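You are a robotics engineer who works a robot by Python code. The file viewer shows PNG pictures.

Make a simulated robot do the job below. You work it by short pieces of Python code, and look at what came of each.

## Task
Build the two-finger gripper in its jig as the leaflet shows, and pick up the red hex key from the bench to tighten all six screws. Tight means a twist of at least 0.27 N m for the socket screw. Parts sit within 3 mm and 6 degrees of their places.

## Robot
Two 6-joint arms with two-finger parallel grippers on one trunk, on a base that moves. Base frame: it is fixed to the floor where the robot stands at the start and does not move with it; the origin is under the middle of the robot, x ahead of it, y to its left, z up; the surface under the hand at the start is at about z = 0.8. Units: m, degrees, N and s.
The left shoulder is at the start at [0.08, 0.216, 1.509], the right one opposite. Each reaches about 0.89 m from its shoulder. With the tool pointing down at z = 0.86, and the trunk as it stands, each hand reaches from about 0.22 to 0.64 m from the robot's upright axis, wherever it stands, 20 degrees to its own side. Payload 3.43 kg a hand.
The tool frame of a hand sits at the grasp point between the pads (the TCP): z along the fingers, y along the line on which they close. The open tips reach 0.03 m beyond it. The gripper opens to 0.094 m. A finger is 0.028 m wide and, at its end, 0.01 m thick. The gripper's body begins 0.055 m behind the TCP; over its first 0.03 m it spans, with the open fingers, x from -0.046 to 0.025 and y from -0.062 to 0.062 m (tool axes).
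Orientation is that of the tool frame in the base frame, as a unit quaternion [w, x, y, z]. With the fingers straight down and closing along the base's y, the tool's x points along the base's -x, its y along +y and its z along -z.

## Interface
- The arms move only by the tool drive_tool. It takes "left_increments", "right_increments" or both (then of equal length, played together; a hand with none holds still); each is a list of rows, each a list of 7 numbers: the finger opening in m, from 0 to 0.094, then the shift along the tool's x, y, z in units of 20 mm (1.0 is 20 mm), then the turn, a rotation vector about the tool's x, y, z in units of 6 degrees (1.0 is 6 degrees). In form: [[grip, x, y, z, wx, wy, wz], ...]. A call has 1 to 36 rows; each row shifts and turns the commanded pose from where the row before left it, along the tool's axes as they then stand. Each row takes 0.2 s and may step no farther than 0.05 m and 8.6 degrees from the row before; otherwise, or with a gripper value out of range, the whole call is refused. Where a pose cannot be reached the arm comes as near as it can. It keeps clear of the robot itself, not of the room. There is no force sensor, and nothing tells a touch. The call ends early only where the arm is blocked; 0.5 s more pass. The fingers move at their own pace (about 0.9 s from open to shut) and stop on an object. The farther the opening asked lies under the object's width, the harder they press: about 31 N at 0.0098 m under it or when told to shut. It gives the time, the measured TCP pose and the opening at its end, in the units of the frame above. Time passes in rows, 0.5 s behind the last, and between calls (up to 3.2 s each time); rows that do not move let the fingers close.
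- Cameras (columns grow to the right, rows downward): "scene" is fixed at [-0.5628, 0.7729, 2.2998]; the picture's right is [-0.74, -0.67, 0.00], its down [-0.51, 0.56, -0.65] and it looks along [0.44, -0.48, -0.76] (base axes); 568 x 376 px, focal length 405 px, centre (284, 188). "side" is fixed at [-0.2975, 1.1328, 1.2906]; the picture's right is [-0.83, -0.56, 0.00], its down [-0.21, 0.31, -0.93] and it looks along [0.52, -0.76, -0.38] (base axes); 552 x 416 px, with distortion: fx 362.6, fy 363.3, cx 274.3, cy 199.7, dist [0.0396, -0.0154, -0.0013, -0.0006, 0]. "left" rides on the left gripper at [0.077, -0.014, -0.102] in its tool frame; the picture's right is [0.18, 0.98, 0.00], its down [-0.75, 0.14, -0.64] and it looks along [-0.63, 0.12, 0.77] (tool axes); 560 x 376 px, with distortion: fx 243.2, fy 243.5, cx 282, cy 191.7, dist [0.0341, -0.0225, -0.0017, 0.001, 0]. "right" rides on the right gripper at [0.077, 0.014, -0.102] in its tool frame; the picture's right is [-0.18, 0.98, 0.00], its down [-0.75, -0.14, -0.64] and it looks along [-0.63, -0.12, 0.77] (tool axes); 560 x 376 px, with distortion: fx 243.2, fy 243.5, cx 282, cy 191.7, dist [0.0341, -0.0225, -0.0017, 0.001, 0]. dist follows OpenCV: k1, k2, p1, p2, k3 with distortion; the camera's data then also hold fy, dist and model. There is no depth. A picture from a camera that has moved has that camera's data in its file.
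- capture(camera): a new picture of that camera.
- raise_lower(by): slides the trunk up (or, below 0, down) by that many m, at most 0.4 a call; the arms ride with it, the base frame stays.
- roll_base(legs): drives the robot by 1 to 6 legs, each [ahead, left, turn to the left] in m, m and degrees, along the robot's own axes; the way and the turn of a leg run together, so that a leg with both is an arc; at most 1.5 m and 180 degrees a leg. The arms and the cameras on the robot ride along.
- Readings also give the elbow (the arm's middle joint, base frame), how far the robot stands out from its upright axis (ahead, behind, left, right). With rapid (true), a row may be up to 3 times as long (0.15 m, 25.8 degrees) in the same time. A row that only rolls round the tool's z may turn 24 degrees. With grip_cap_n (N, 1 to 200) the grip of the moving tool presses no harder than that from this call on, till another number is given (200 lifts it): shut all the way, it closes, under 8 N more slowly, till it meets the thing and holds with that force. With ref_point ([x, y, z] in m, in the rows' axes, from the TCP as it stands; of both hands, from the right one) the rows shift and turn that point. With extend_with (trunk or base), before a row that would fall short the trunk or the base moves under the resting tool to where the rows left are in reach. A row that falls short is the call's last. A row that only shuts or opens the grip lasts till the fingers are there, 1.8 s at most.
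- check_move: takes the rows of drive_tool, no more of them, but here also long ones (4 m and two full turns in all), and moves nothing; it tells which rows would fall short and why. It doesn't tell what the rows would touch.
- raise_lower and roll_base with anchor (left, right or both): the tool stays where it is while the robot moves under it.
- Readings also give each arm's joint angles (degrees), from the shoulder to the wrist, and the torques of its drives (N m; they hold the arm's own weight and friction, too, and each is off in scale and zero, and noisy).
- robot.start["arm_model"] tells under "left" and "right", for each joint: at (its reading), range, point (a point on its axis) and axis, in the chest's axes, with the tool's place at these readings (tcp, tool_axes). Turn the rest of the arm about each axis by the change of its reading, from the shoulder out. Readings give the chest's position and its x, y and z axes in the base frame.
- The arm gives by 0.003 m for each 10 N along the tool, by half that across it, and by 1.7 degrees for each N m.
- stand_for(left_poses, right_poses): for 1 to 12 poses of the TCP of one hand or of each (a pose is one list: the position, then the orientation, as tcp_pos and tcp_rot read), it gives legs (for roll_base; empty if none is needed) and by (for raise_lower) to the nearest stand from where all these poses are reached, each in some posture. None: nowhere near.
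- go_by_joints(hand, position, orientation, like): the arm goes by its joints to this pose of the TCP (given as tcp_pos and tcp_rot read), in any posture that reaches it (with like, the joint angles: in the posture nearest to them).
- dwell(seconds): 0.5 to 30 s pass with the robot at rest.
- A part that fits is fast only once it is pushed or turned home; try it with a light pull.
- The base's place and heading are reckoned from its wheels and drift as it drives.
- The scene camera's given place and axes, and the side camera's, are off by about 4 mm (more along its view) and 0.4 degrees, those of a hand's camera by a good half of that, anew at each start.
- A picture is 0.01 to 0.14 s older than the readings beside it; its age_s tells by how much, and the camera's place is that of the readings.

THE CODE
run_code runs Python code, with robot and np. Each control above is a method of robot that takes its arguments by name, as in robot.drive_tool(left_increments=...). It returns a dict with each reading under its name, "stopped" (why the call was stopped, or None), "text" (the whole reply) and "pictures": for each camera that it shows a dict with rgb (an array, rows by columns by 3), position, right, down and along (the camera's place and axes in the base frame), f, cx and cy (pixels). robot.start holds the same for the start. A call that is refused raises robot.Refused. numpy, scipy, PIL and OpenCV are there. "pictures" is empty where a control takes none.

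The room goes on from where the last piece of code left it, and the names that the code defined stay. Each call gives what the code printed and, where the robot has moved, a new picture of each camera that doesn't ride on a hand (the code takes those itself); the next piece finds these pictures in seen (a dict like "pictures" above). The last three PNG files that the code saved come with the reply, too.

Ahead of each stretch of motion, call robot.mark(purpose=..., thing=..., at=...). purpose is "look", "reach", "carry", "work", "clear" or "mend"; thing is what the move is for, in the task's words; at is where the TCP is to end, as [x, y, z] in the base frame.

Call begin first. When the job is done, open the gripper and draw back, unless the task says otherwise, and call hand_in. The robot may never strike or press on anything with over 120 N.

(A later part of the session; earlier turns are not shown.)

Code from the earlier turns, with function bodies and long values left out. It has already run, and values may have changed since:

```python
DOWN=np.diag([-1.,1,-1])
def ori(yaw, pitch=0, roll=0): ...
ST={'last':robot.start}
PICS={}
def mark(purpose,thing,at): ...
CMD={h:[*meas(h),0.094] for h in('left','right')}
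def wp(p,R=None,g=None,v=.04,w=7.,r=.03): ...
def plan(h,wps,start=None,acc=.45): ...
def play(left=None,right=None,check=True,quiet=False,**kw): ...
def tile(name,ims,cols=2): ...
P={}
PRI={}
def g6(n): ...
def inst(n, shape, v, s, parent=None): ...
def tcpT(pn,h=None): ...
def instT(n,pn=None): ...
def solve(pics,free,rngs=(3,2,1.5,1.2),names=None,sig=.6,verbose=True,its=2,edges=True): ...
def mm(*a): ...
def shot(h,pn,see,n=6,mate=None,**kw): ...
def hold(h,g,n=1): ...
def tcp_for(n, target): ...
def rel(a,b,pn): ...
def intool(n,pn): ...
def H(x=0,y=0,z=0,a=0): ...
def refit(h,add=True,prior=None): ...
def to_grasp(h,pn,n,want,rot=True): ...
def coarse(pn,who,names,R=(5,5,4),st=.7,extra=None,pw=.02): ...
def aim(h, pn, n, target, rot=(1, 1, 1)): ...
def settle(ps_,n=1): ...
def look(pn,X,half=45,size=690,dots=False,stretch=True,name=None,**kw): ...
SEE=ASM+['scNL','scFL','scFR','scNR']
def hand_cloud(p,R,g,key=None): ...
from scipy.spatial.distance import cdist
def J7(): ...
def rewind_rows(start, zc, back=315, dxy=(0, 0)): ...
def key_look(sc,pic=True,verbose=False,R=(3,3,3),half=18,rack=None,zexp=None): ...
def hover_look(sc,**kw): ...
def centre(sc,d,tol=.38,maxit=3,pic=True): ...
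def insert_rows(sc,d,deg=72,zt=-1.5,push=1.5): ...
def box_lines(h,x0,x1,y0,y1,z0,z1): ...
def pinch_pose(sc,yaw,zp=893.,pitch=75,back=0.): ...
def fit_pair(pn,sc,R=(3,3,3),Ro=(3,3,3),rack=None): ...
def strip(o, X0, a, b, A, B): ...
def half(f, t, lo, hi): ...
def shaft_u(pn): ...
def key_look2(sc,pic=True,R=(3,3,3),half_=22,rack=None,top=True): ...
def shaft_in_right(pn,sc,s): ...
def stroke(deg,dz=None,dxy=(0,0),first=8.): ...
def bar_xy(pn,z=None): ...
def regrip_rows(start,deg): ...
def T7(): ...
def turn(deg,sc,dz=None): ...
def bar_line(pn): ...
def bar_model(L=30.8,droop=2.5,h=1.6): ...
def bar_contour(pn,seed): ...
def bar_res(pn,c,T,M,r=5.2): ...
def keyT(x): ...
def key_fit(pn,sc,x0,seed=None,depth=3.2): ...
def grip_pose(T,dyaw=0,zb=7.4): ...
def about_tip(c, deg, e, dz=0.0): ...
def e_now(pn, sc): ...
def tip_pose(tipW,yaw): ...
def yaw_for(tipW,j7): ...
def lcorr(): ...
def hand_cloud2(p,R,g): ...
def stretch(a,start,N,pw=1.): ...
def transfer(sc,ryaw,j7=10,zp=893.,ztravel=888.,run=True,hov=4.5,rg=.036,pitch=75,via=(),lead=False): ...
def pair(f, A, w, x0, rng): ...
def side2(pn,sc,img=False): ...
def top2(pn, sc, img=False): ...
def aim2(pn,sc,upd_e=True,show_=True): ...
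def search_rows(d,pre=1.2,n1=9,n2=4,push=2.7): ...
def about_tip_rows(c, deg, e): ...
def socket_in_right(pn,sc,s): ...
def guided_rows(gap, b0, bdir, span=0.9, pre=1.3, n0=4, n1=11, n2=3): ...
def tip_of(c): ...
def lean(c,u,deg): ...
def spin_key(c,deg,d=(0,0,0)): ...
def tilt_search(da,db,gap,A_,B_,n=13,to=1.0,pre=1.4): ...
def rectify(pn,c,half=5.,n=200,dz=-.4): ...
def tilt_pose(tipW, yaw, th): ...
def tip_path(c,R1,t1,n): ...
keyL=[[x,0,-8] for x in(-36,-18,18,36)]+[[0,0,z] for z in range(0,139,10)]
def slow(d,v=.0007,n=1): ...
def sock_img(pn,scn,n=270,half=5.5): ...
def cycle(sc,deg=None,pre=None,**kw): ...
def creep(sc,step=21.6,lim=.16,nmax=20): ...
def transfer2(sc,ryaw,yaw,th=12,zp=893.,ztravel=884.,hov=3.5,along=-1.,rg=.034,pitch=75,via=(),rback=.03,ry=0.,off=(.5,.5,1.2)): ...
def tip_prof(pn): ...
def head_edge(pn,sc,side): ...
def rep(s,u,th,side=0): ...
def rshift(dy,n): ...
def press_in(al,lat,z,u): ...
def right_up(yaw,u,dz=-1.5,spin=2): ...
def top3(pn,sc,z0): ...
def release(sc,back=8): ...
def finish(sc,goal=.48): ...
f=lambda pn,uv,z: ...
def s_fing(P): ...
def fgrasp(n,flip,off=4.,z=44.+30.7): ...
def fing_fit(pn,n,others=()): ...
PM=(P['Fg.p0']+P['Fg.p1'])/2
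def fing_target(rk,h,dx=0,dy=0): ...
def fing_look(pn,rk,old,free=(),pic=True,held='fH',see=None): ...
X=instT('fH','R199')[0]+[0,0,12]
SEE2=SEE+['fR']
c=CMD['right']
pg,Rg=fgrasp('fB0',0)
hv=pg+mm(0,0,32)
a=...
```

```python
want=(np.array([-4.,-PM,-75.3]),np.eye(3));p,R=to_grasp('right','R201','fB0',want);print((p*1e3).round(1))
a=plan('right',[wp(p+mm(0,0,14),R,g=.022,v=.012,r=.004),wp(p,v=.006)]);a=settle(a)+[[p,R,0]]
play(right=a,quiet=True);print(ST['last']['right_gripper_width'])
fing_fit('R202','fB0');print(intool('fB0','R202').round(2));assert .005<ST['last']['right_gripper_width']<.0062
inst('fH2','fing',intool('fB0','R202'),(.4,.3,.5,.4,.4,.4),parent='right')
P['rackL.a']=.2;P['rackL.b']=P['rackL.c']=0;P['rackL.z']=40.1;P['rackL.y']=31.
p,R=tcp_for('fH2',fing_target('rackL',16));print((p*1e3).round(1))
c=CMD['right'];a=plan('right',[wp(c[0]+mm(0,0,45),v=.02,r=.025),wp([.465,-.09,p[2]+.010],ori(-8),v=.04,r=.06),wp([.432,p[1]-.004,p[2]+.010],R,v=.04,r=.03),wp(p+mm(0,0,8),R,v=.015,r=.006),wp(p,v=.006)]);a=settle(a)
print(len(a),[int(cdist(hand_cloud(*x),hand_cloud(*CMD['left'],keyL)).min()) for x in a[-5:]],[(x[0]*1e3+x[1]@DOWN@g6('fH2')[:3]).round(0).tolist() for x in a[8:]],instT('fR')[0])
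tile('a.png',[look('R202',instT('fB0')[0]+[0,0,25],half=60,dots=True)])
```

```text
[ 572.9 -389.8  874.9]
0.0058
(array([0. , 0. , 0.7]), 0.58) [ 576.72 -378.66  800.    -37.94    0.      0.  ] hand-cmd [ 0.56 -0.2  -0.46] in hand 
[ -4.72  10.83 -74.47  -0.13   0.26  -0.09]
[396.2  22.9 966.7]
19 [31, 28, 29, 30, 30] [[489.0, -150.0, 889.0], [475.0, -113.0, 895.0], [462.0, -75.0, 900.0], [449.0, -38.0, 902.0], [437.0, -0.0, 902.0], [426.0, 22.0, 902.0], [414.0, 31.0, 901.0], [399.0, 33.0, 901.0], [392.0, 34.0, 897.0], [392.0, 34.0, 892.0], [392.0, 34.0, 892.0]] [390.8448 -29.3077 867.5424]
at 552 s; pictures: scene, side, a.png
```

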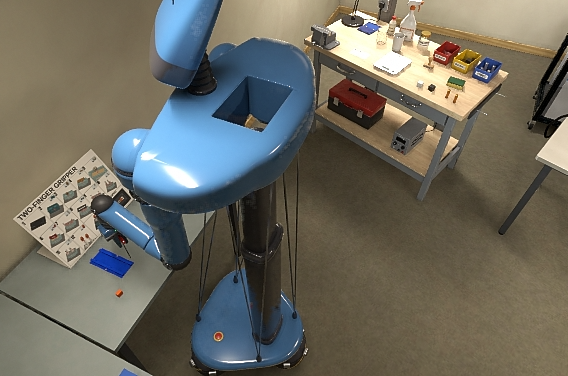

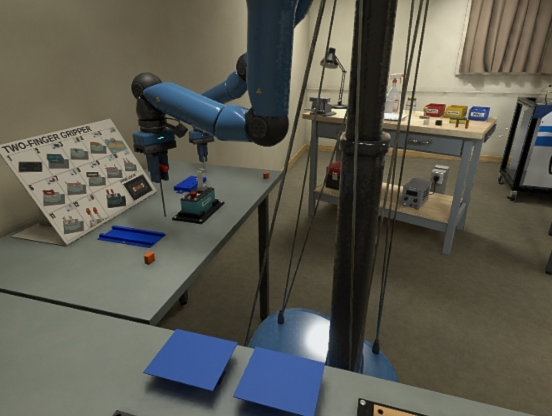

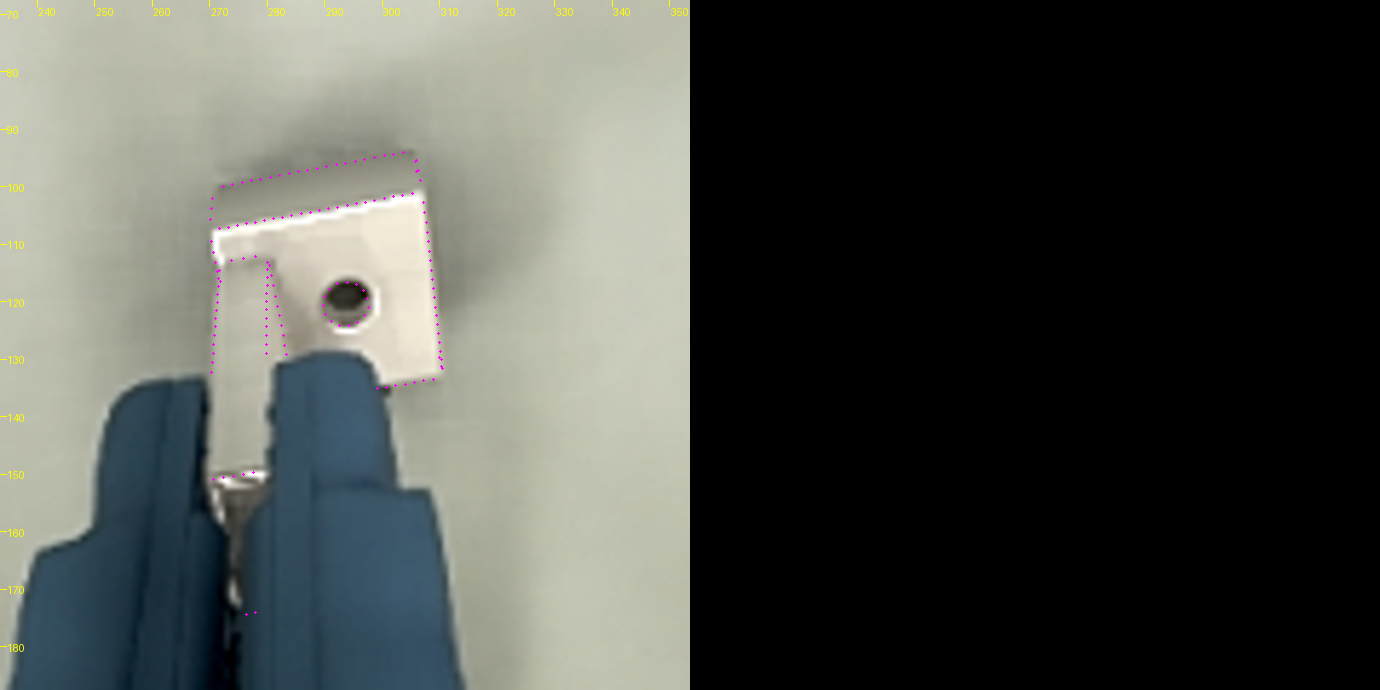

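```python
mark('carry','grey finger',p+mm(0,0,-25));play(right=a,quiet=True);refit('right')
for k in 'xyz':P['R193.'+k]=P['R193.'+k]
r=fing_look('R203','rackL','R200',free=['rackL','fR'],held='fH2',see=SEE2);print(g6('rackL').round(2),g6('fR').round(2))
```

```text
R203 house [ 0.28  0.16 -0.28] hand-cmd [-0.3   1.04 -0.6 ] in hand [ -4.82  11.16 -74.72  -0.1    0.32   0.18] 
 on rackL [ 1.07  1.18 15.12 -0.11  0.12  0.08] in house [ 0.01 32.17 84.03 -0.04  0.    0.04] T [9.86 6.85 0.22]
[-0.97 30.96 39.96  0.07 -0.12 -0.04] [ -0.89 -31.65  60.82 179.93   0.08   0.19]
at 556 s; pictures: scene, side, a.png
```

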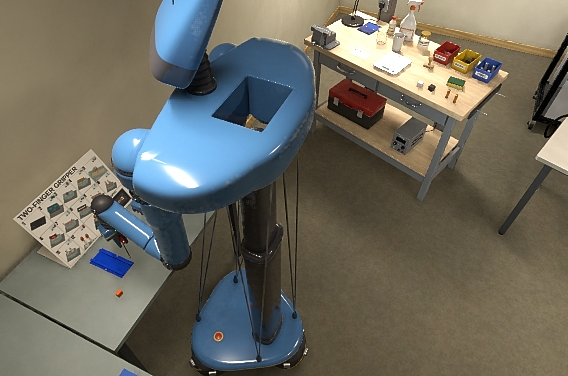

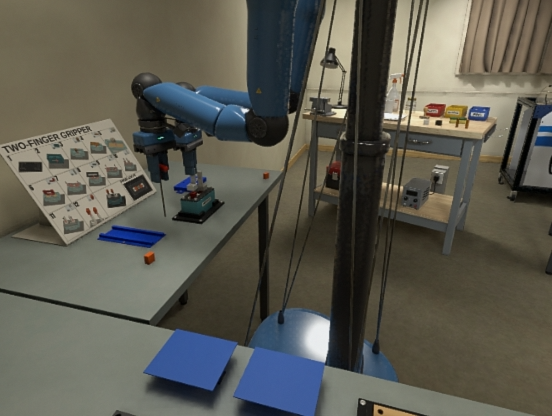

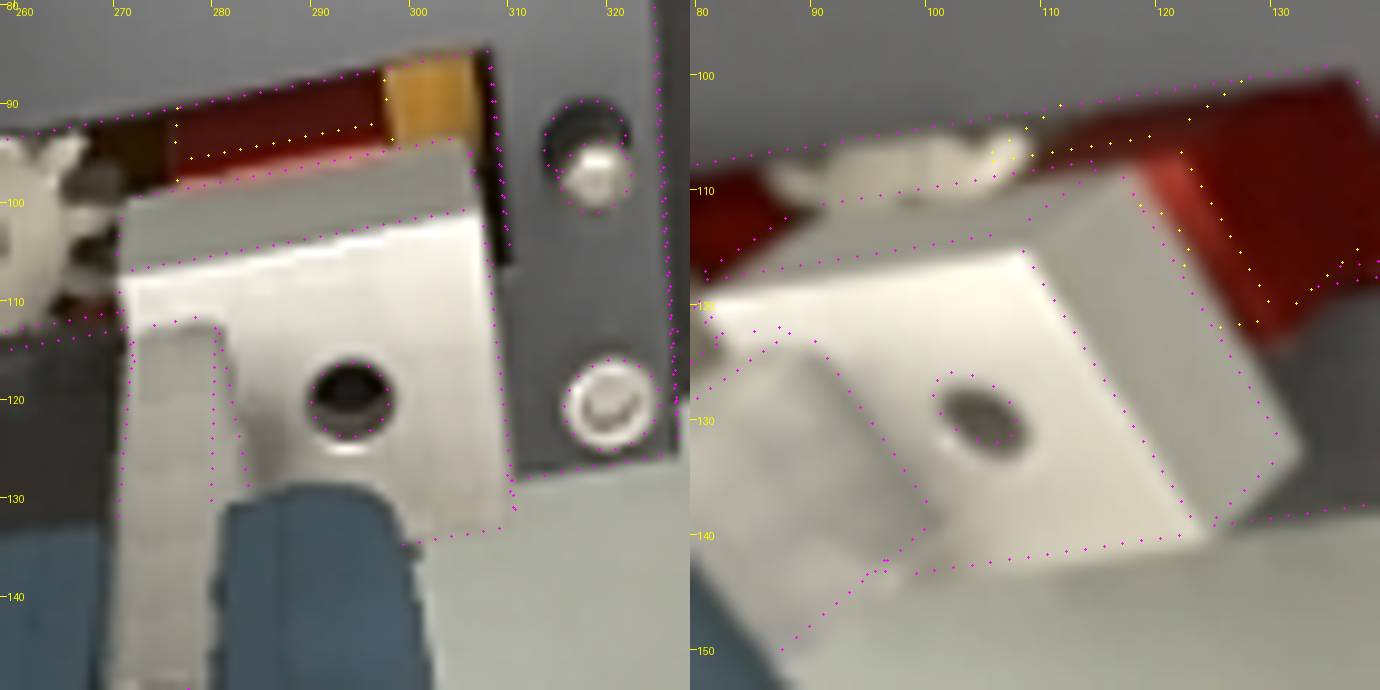

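```python
def fing_refit(pn,rk,held,free=(),pic=True):
    fix=['house','jig','cover'];coarse(pn,pn,fix,R=(2,2,2),st=.4);solve([pn],[pn,'house'],rngs=(2,1.5),names=fix,verbose=False)
    solve([pn],[pn,'house',held]+list(free),rngs=(2,1.5,1.2),verbose=False)
    r=rel(held,rk,pn);r[2]-=P['K.h'] if rk.startswith('rack') else 0
    print(pn,'house',g6('house')[[0,1,3]].round(2),'hand-cmd',(tcpT(pn)[0]-PICS[pn]['cmd'][0]*1e3).round(2),'in hand',g6(held).round(2),'\n on',rk,r.round(2),'in house',rel(held,'house',pn).round(2),'T',np.array(ST['last']['right_joint torques'])[[1,3,5]])
    if pic:X=instT(held,pn)[0]+[0,0,5];tile('a.png',[look(pn,X,half=32,dots=True),look(pn,H(0,0,60)[0],half=90,dots=True)])
    return r
for k,v in zip('xyzabc',[.15,30.9,40.1,.2,0,0]):P['rackL.'+k]=v
for k,v in zip('xyzabc',[-.6,-32.25,60.4,179.9,0,0]):P['fR.'+k]=v
for k,v in zip('xyzabc',[-4.72,10.83,-74.47,-.13,0,0]):P['fH2.'+k]=v
r=fing_refit('R203','rackL','fH2',free=['rackL']);print(g6('rackL').round(2))
```

```text
R203 house [ 0.35  0.17 -0.33] hand-cmd [-0.15  0.56 -0.09] in hand [ -4.76  11.1  -74.3   -0.15   0.22   0.16] 
 on rackL [ 0.23  1.31 15.61 -0.01  0.01  0.18] in house [-0.   31.87 85.05 -0.02 -0.02  0.23] T [9.86 6.85 0.22]
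[-0.21 30.6  40.5  -0.01 -0.03  0.05]
at 556 s; pictures: a.png
```

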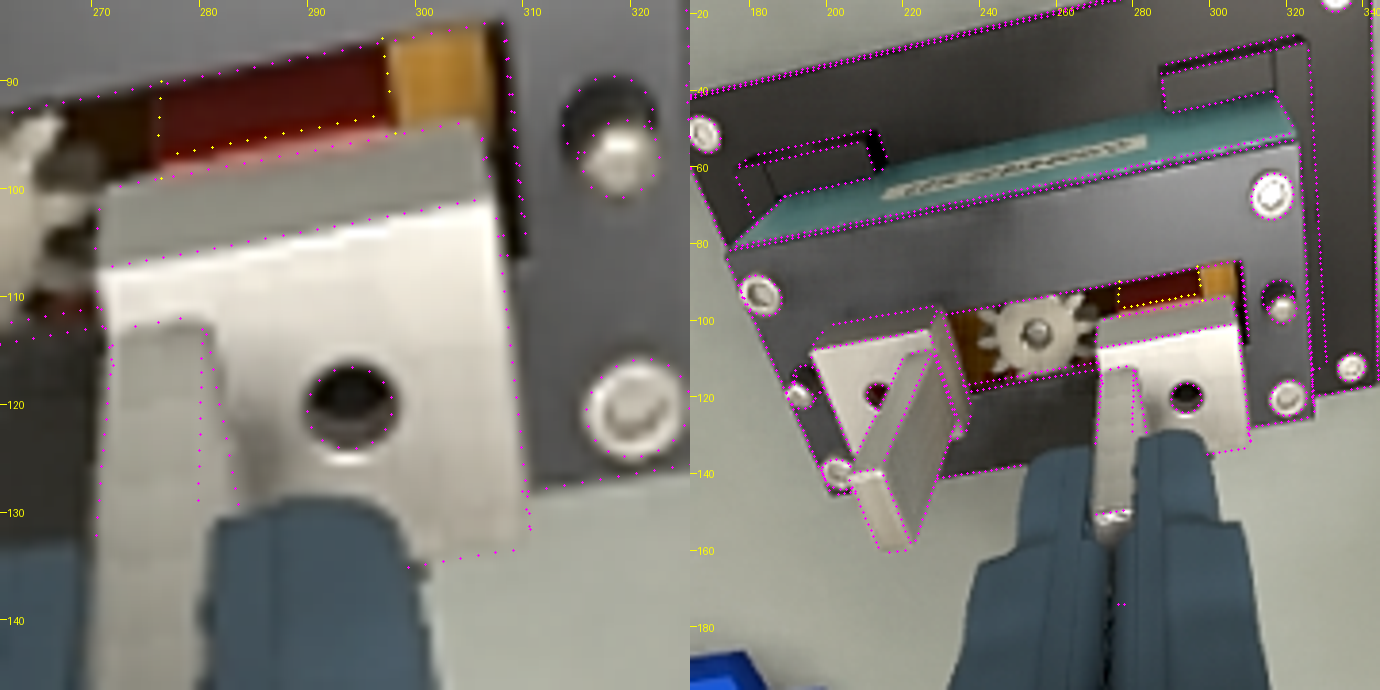

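```python
for k,v in zip('xyzabc',[.1,30.75,40.2,.1,0,0]):P['rackL.'+k]=v
def fing_look1(pn,rk,old,held,see,**kw):
    shot('right',pn,see+[held],sp=1.3)
    for k in 'xyz':P[pn+'.'+k]=.7*P[old+'.'+k]
    return fing_refit(pn,rk,held,**kw)
p,R=aim('right','R203','fH2',fing_target('rackL',1.8,dy=.3),rot=(0,0,1))
a=settle(plan('right',[wp(p+mm(0,0,4),R,v=.006,r=.002),wp(p,v=.0015)]));play(right=a,quiet=True);r=fing_look1('R204','rackL','R203','fH2',SEE2)
```

```text
R204 house [ 0.43  0.23 -0.37] hand-cmd [-0.5  -0.24  0.05] in hand [ -4.77  11.04 -74.41  -0.16   0.24   0.07] 
 on rackL [-0.42 -0.69  1.82 -0.16  0.    0.07] in house [-0.32 30.06 70.96 -0.06  0.    0.07] T [10.12  6.83  0.23]
at 558 s; pictures: scene, side, a.png
```

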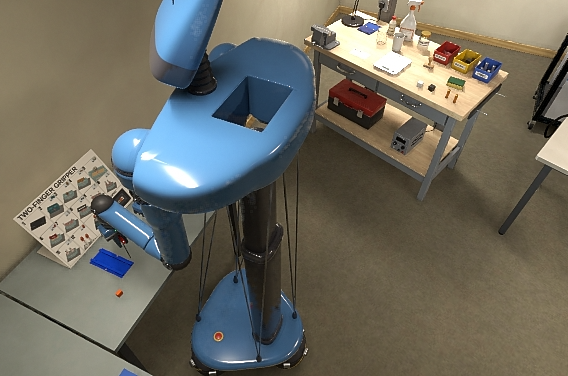

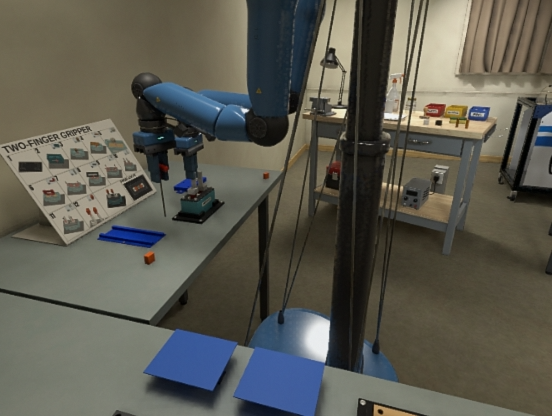

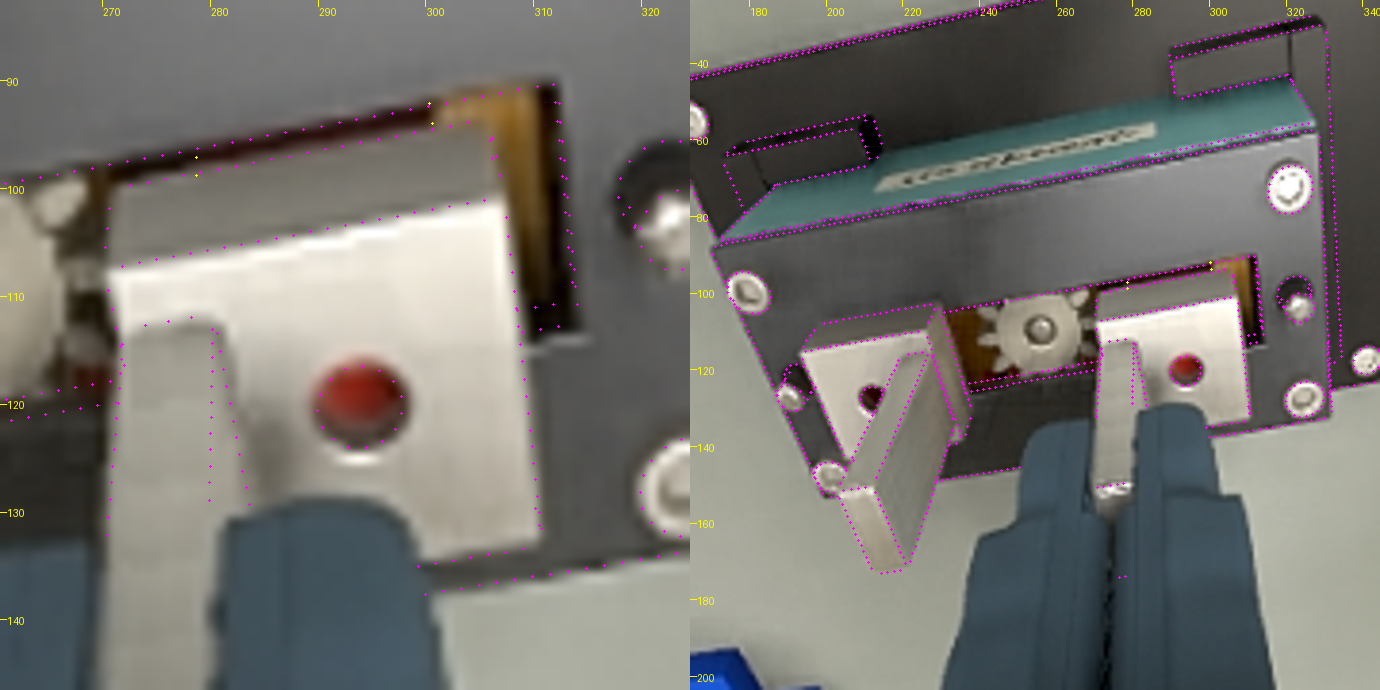

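```python
c=CMD['right'];d=mm(.3,.7,-1.)
a=settle(plan('right',[wp(c[0]+d,v=.0005,r=0),wp(c[0]+d+mm(0,0,-3.),v=.0008)]));play(right=a,quiet=True);r=fing_look1('R205','rackL','R204','fH2',SEE2)
```

```text
R205 house [ 0.49  0.23 -0.38] hand-cmd [ 0.29  0.45 -0.22] in hand [ -4.71  11.12 -74.39  -0.04   0.14   0.14] 
 on rackL [ 0.67  1.11 -2.4   0.42 -0.18  0.42] in house [ 0.77 31.87 66.74  0.52 -0.18  0.42] T [9.94 6.36 0.22]
at 560 s; pictures: scene, side, a.png
```

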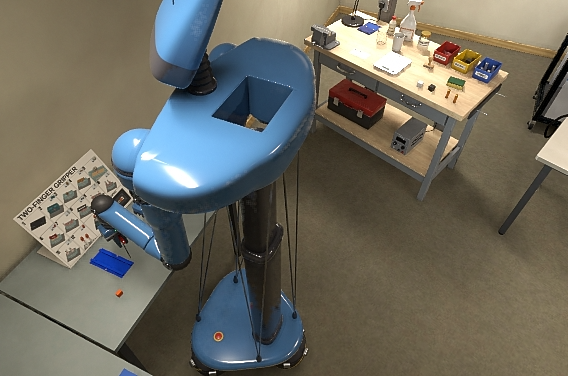

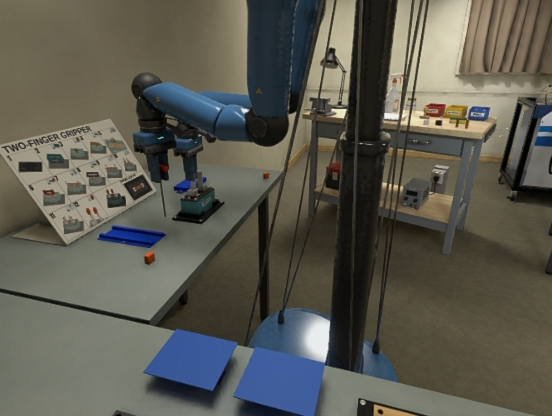

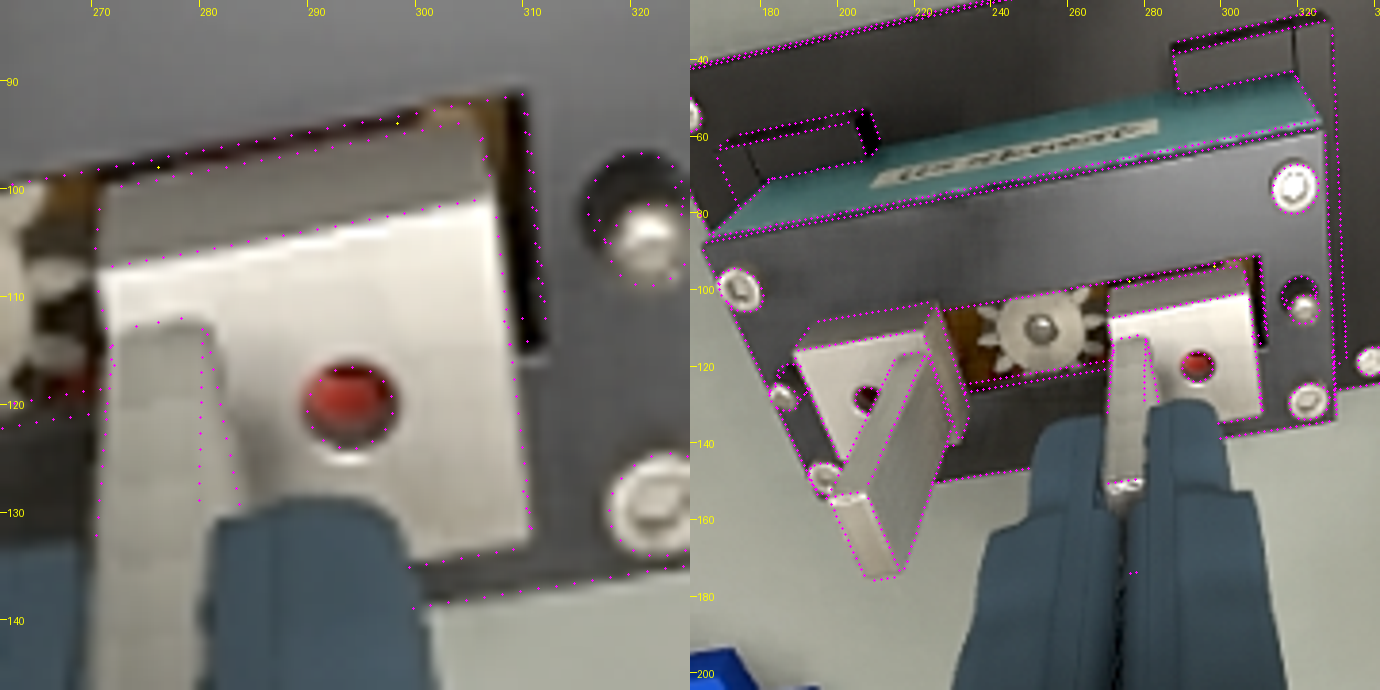

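```python
c=CMD['right'];P['rackL.y']=31.4
a=settle(plan('right',[wp(c[0]+mm(-.5,-.1,-5.5),v=.002,r=0),wp(c[0]+mm(-.5,-.1,-8.3),v=.001)]));play(right=a,quiet=True);r=fing_look1('R206','rackL','R205','fH2',SEE2,free=['fR'],pic=False);print(g6('fR').round(2))
tile('a.png',[look('R206',instT('fH2','R206')[0]+[0,0,12],half=9),look('R206',H(0,0,60)[0],half=90,dots=True)])
```

```text
R206 house [ 0.38  0.22 -0.32] hand-cmd [0.44 1.14 3.  ] in hand [ -4.76  11.11 -74.41  -0.02   0.2    0.11] 
 on rackL [ 0.57  0.82 -7.57  0.24 -0.21  0.2 ] in house [ 0.67 32.23 61.57  0.34 -0.21  0.2 ] T [6.77 4.09 0.07]
[ -0.71 -31.73  60.45 179.54  -0.17   0.12]
at 561 s; pictures: scene, side, a.png
```

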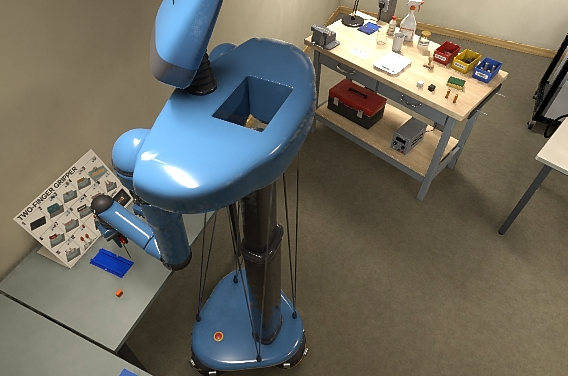

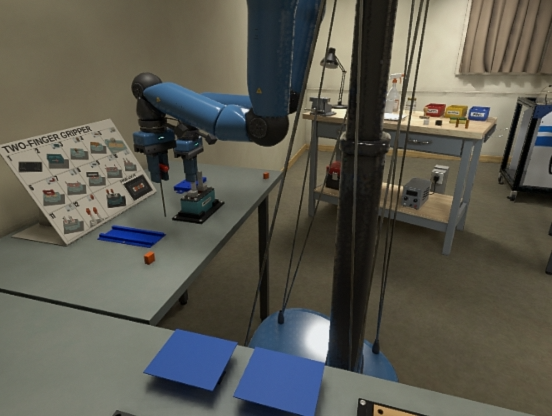

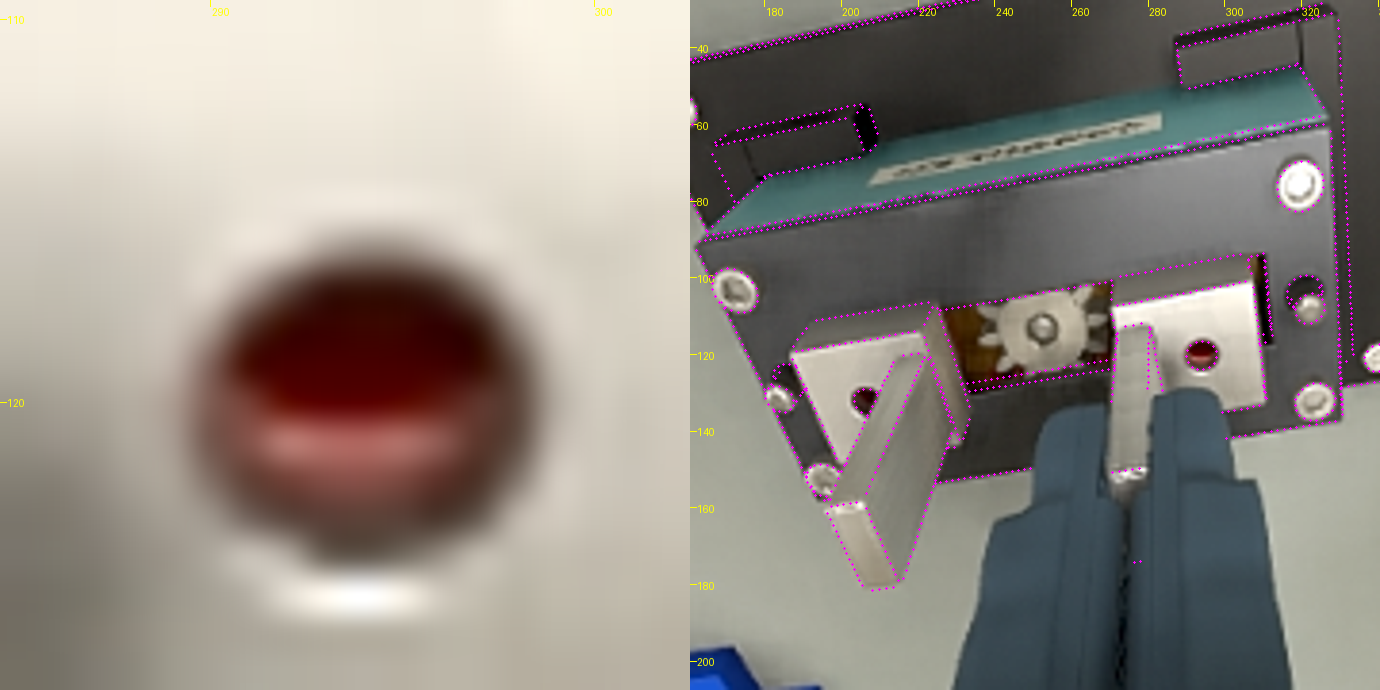

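```python
c=CMD['right'];mark('work','grey finger',c[0]+mm(0,0,-2))
a=settle(plan('right',[wp(c[0]+mm(-.7,-.3,-2.2),v=.0008)]));play(right=a,quiet=True);r=fing_look1('R207','rackL','R206','fH2',SEE2,free=['fR'],pic=False);print(g6('fR').round(2))
shot('left','L207',SEE2+['fH2'],mate='R207')
tile('a.png',[look('R207',instT('fH2','R207')[0]+[0,0,12],half=9),look('L207',H(0,5,66)[0],half=55)])
```

```text
R207 house [ 0.39  0.22 -0.32] hand-cmd [1.16 1.56 5.16] in hand [ -4.75  11.08 -74.43   0.01   0.2    0.1 ] 
 on rackL [ 0.57  0.88 -7.63  0.26 -0.18  0.16] in house [ 0.67 32.28 61.51  0.36 -0.18  0.16] T [5.4  3.33 0.31]
[ -0.71 -31.77  60.37 179.49  -0.11   0.18]
at 562 s; pictures: scene, side, a.png
```

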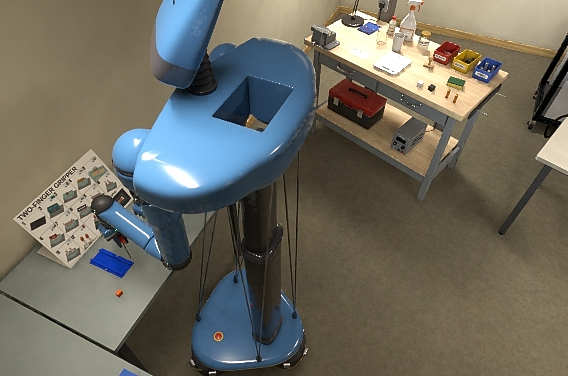

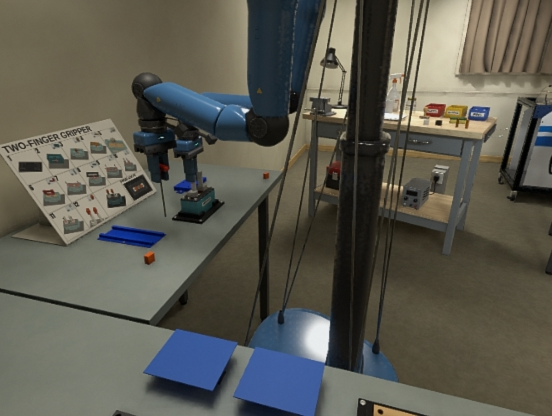

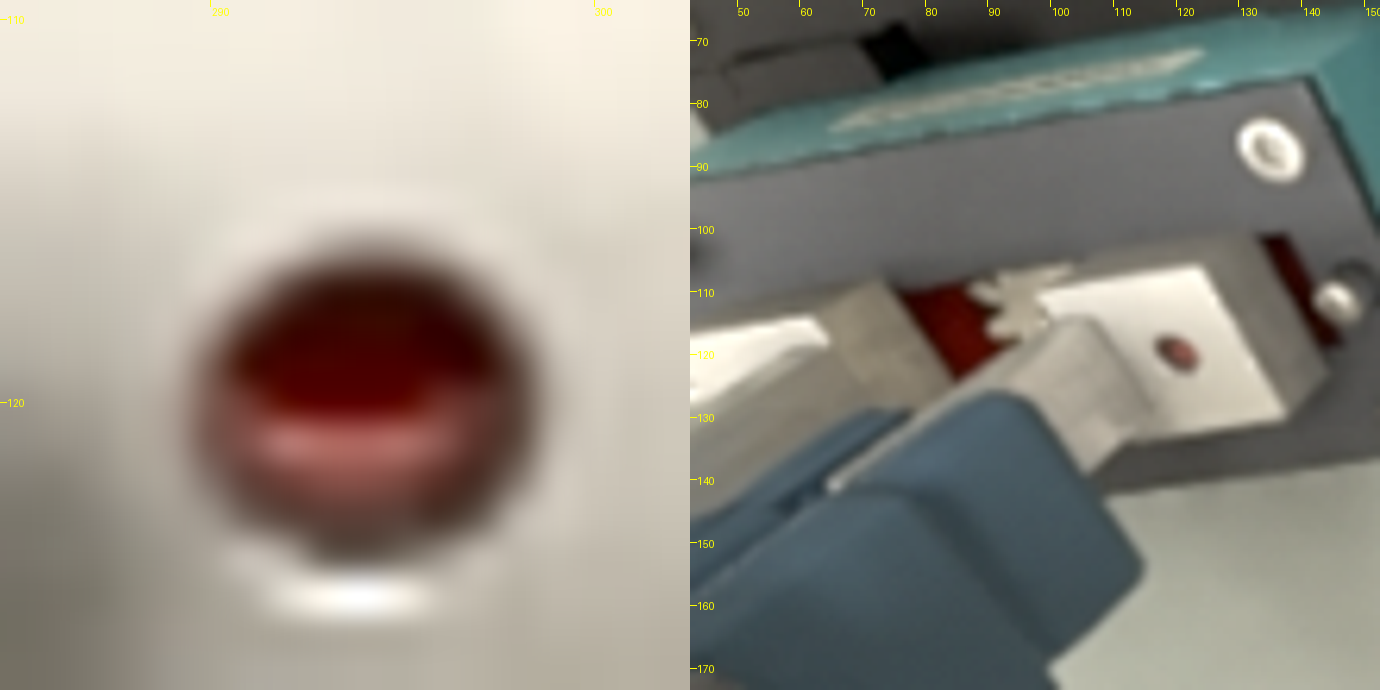

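```python
for k in 'xyzabc':P['L207.'+k]=P['L191.'+k]
inst('fL','fing',rel('fH2','house','R207'),[1.5,1.5,2,1.5,1,1],parent='house')
sv_=dict(PRI);PRI['fR.z']=(61,2.)
PICS['R207']['see']=SEE+['fR','fL'];PICS['L207']['see']=SEE+['fR','fL']
solve(['L207'],['L207'],rngs=(2,1.5),names=['house','jig','cover'],verbose=False)
solve(['R207','L207'],['R207','L207','fR','fL'],rngs=(2,1.5,1.2),verbose=False);print(g6('fR').round(2),g6('fL').round(2))
tile('a.png',[look('R207',H(0,0,66)[0],half=75,dots=True),look('L207',H(0,5,66)[0],half=55,dots=True)])
tile('b.png',[look('R207',instT('fL')[0]+[0,0,12],half=24),look('L207',instT('fL')[0]+[0,0,10],half=24),look('R207',instT('fR')[0]+[0,0,12],half=24),look('R200',instT('fR')[0]+[0,0,12],half=24)])
```

```text
[ -0.83 -31.7   60.59 179.43  -0.06   0.25] [ 0.9  32.52 60.62  0.71 -0.04  0.45]
at 562 s; pictures: a.png, b.png
```

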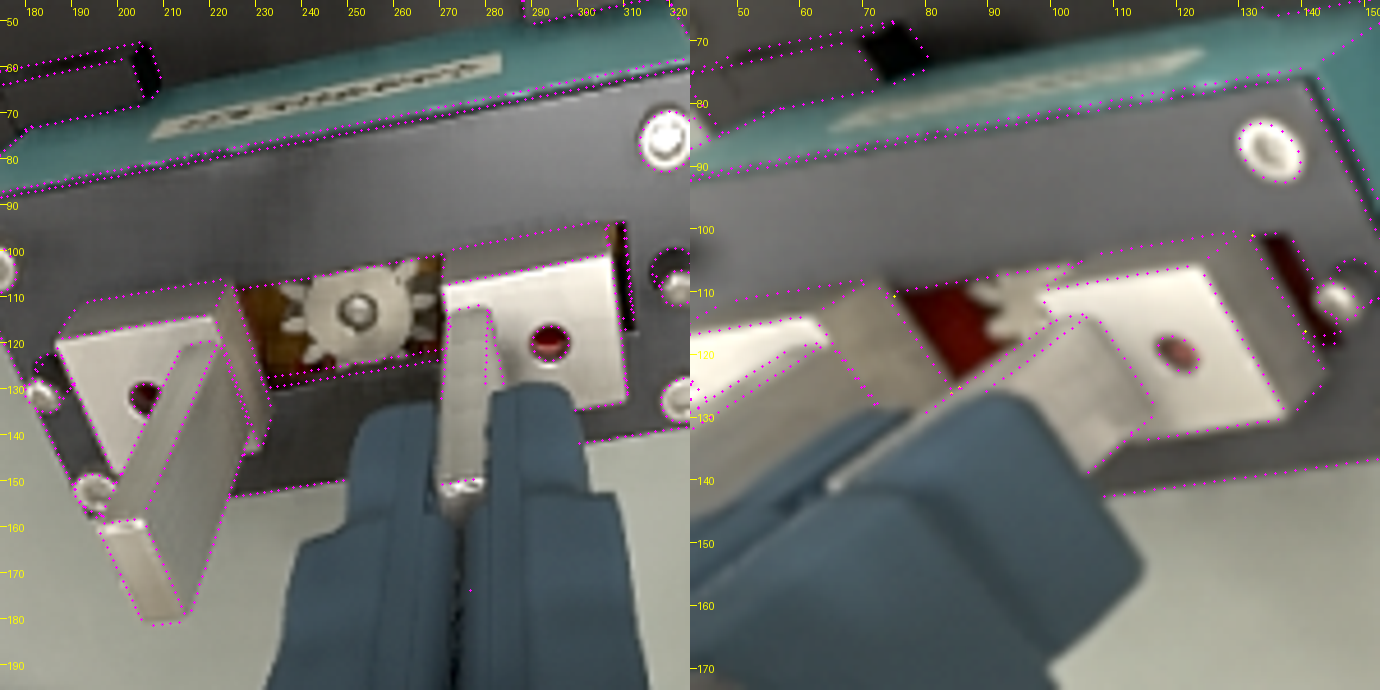

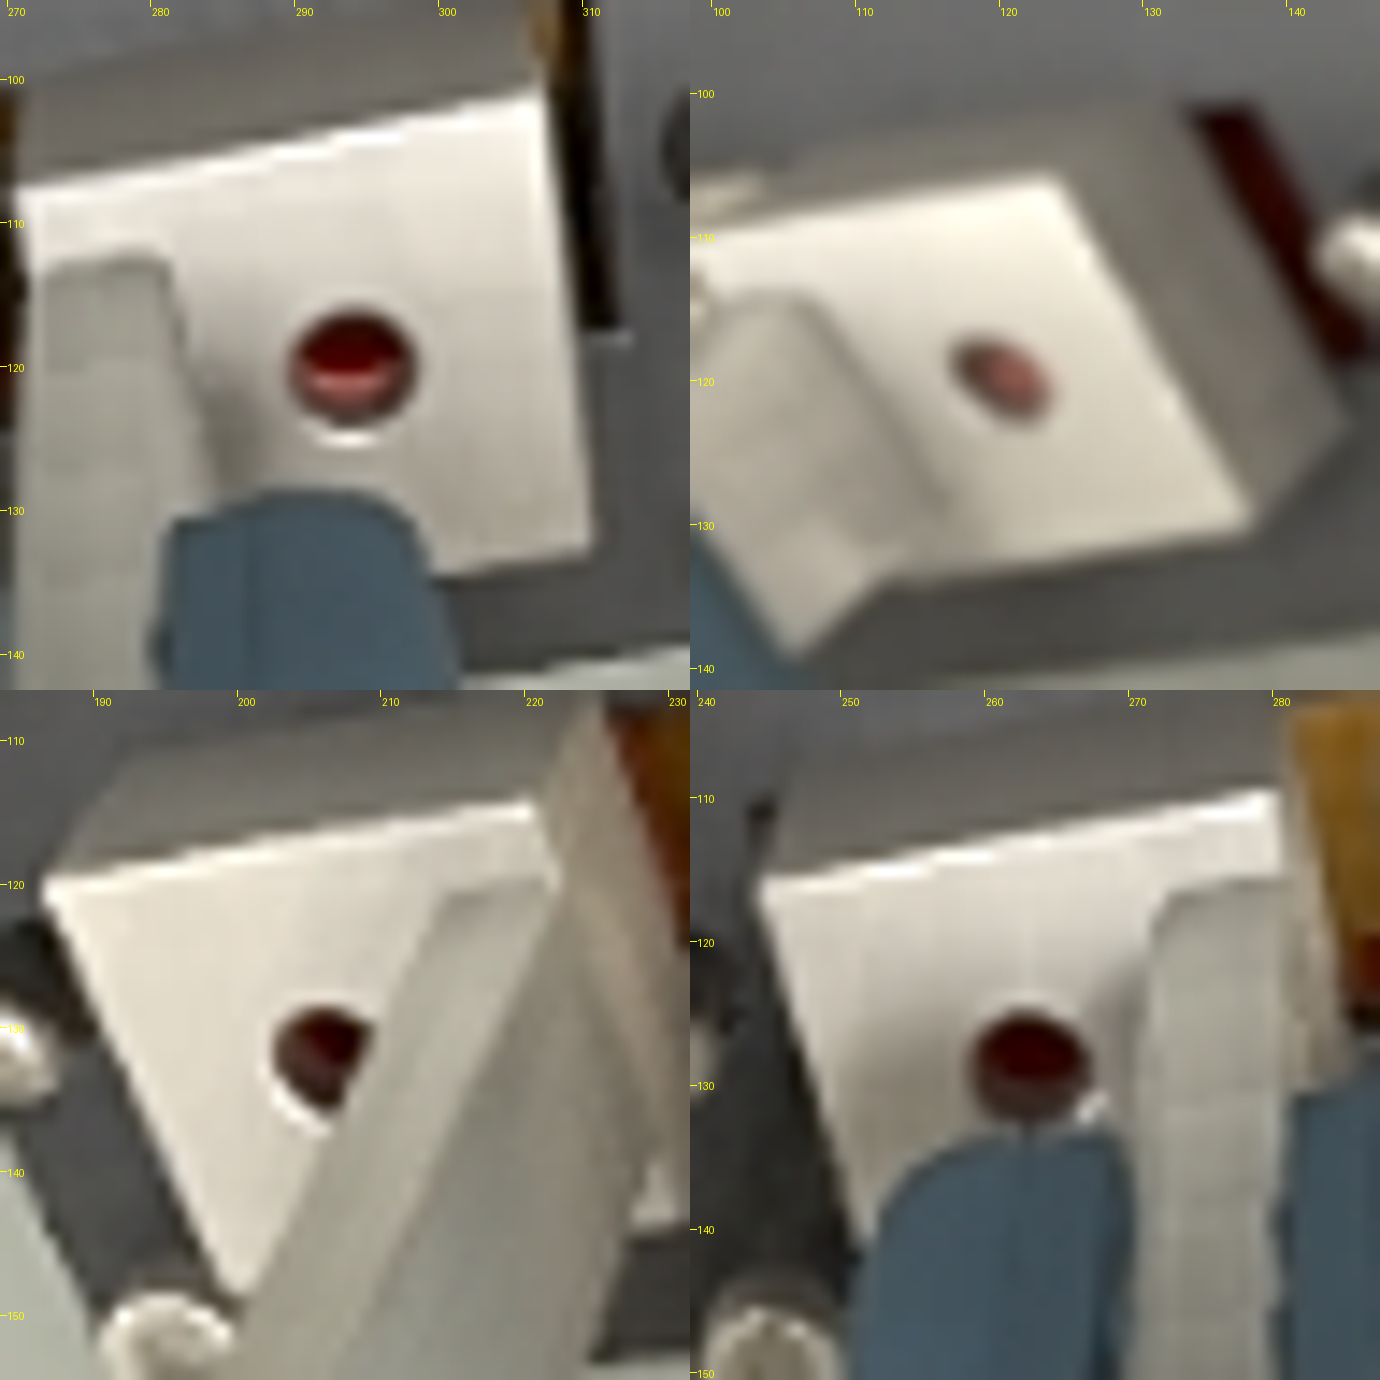

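```python
c=CMD['right'];P['fH2.z']-=.9;P['fH2.x']+=.3;PRI['fH2.z']=(P['fH2.z'],.2);PRI['fH2.x']=(P['fH2.x'],.3)
a=settle(plan('right',[wp(c[0]+mm(0,.2,4.9),v=.0015)]));play(right=a,quiet=True);r=fing_look1('R208','rackL','R207','fH2',SEE2,pic=False)
tile('a.png',[look('R208',instT('fH2','R208')[0]+[0,0,12],half=9),look('R208',H(0,0,60)[0],half=90,dots=True)])
```

```text
R208 house [ 0.4   0.2  -0.33] hand-cmd [0.87 1.35 0.31] in hand [ -4.43  11.09 -75.29   0.02   0.31   0.14] 
 on rackL [ 0.61  0.89 -8.45  0.29 -0.09  0.18] in house [ 0.71 32.29 60.69  0.39 -0.09  0.18] T [7.96 5.64 0.17]
at 563 s; pictures: scene, side, a.png
```

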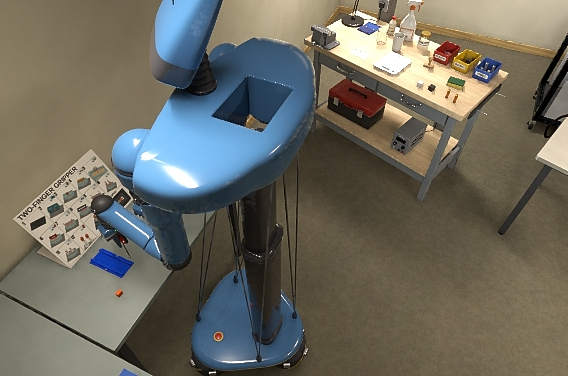

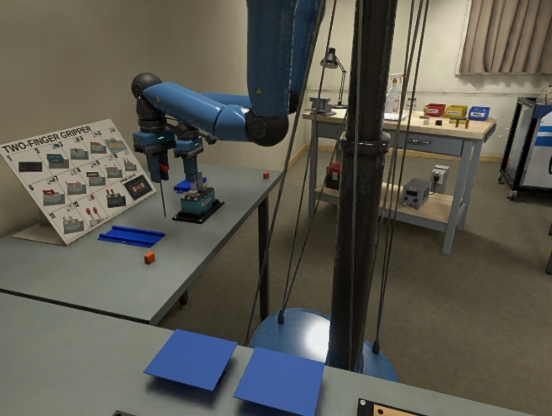

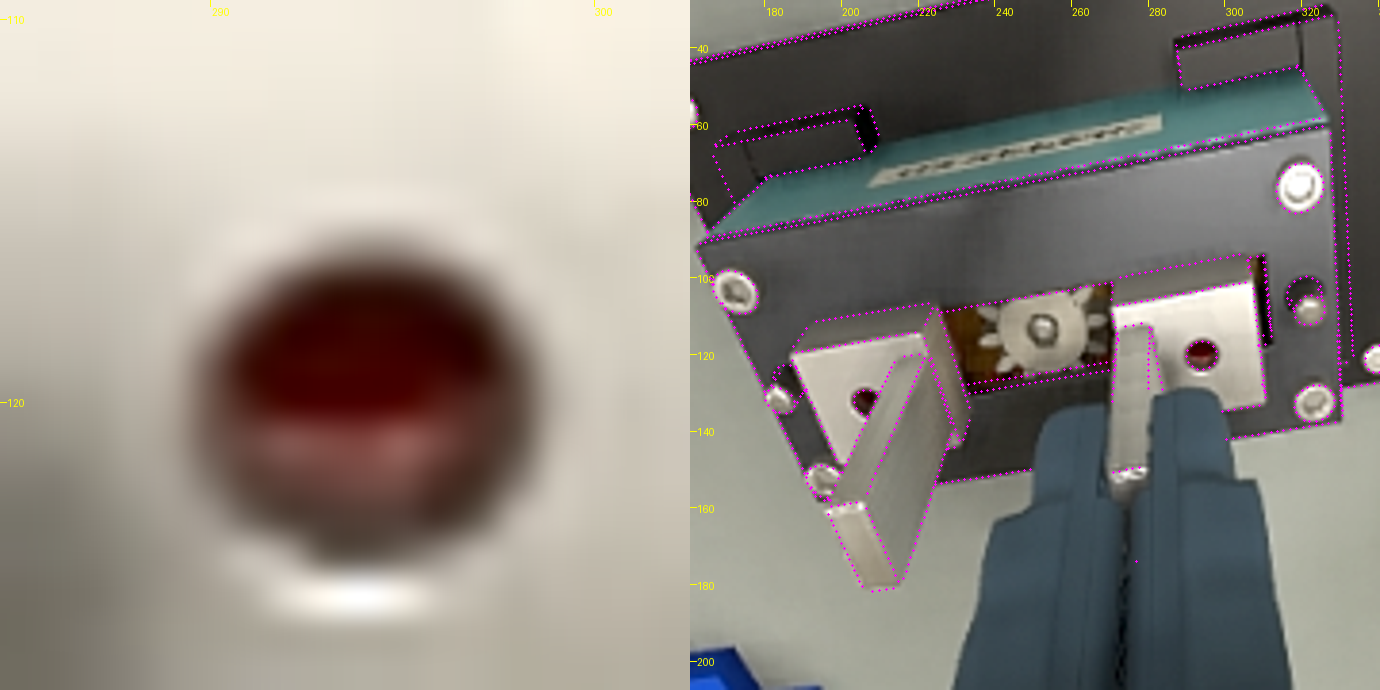

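```python
c=CMD['right'];a=settle(plan('right',[wp(c[0]+mm(-.5,-.1,.2),v=.0004)]));play(right=a,quiet=True);r=fing_look1('R209','rackL','R208','fH2',SEE2,pic=False)
tile('a.png',[look('R209',instT('fH2','R209')[0]+[0,0,12],half=9),look('R209',H(0,0,60)[0],half=90,dots=True)])
```

```text
R209 house [ 0.38  0.28 -0.26] hand-cmd [0.71 1.23 0.12] in hand [ -4.43  11.11 -75.29   0.02   0.31   0.14] 
 on rackL [-0.12  0.54 -8.46  0.26 -0.    0.14] in house [-0.02 31.94 60.68  0.36 -0.    0.14] T [9.42 6.37 0.11]
at 564 s; pictures: scene, side, a.png
```

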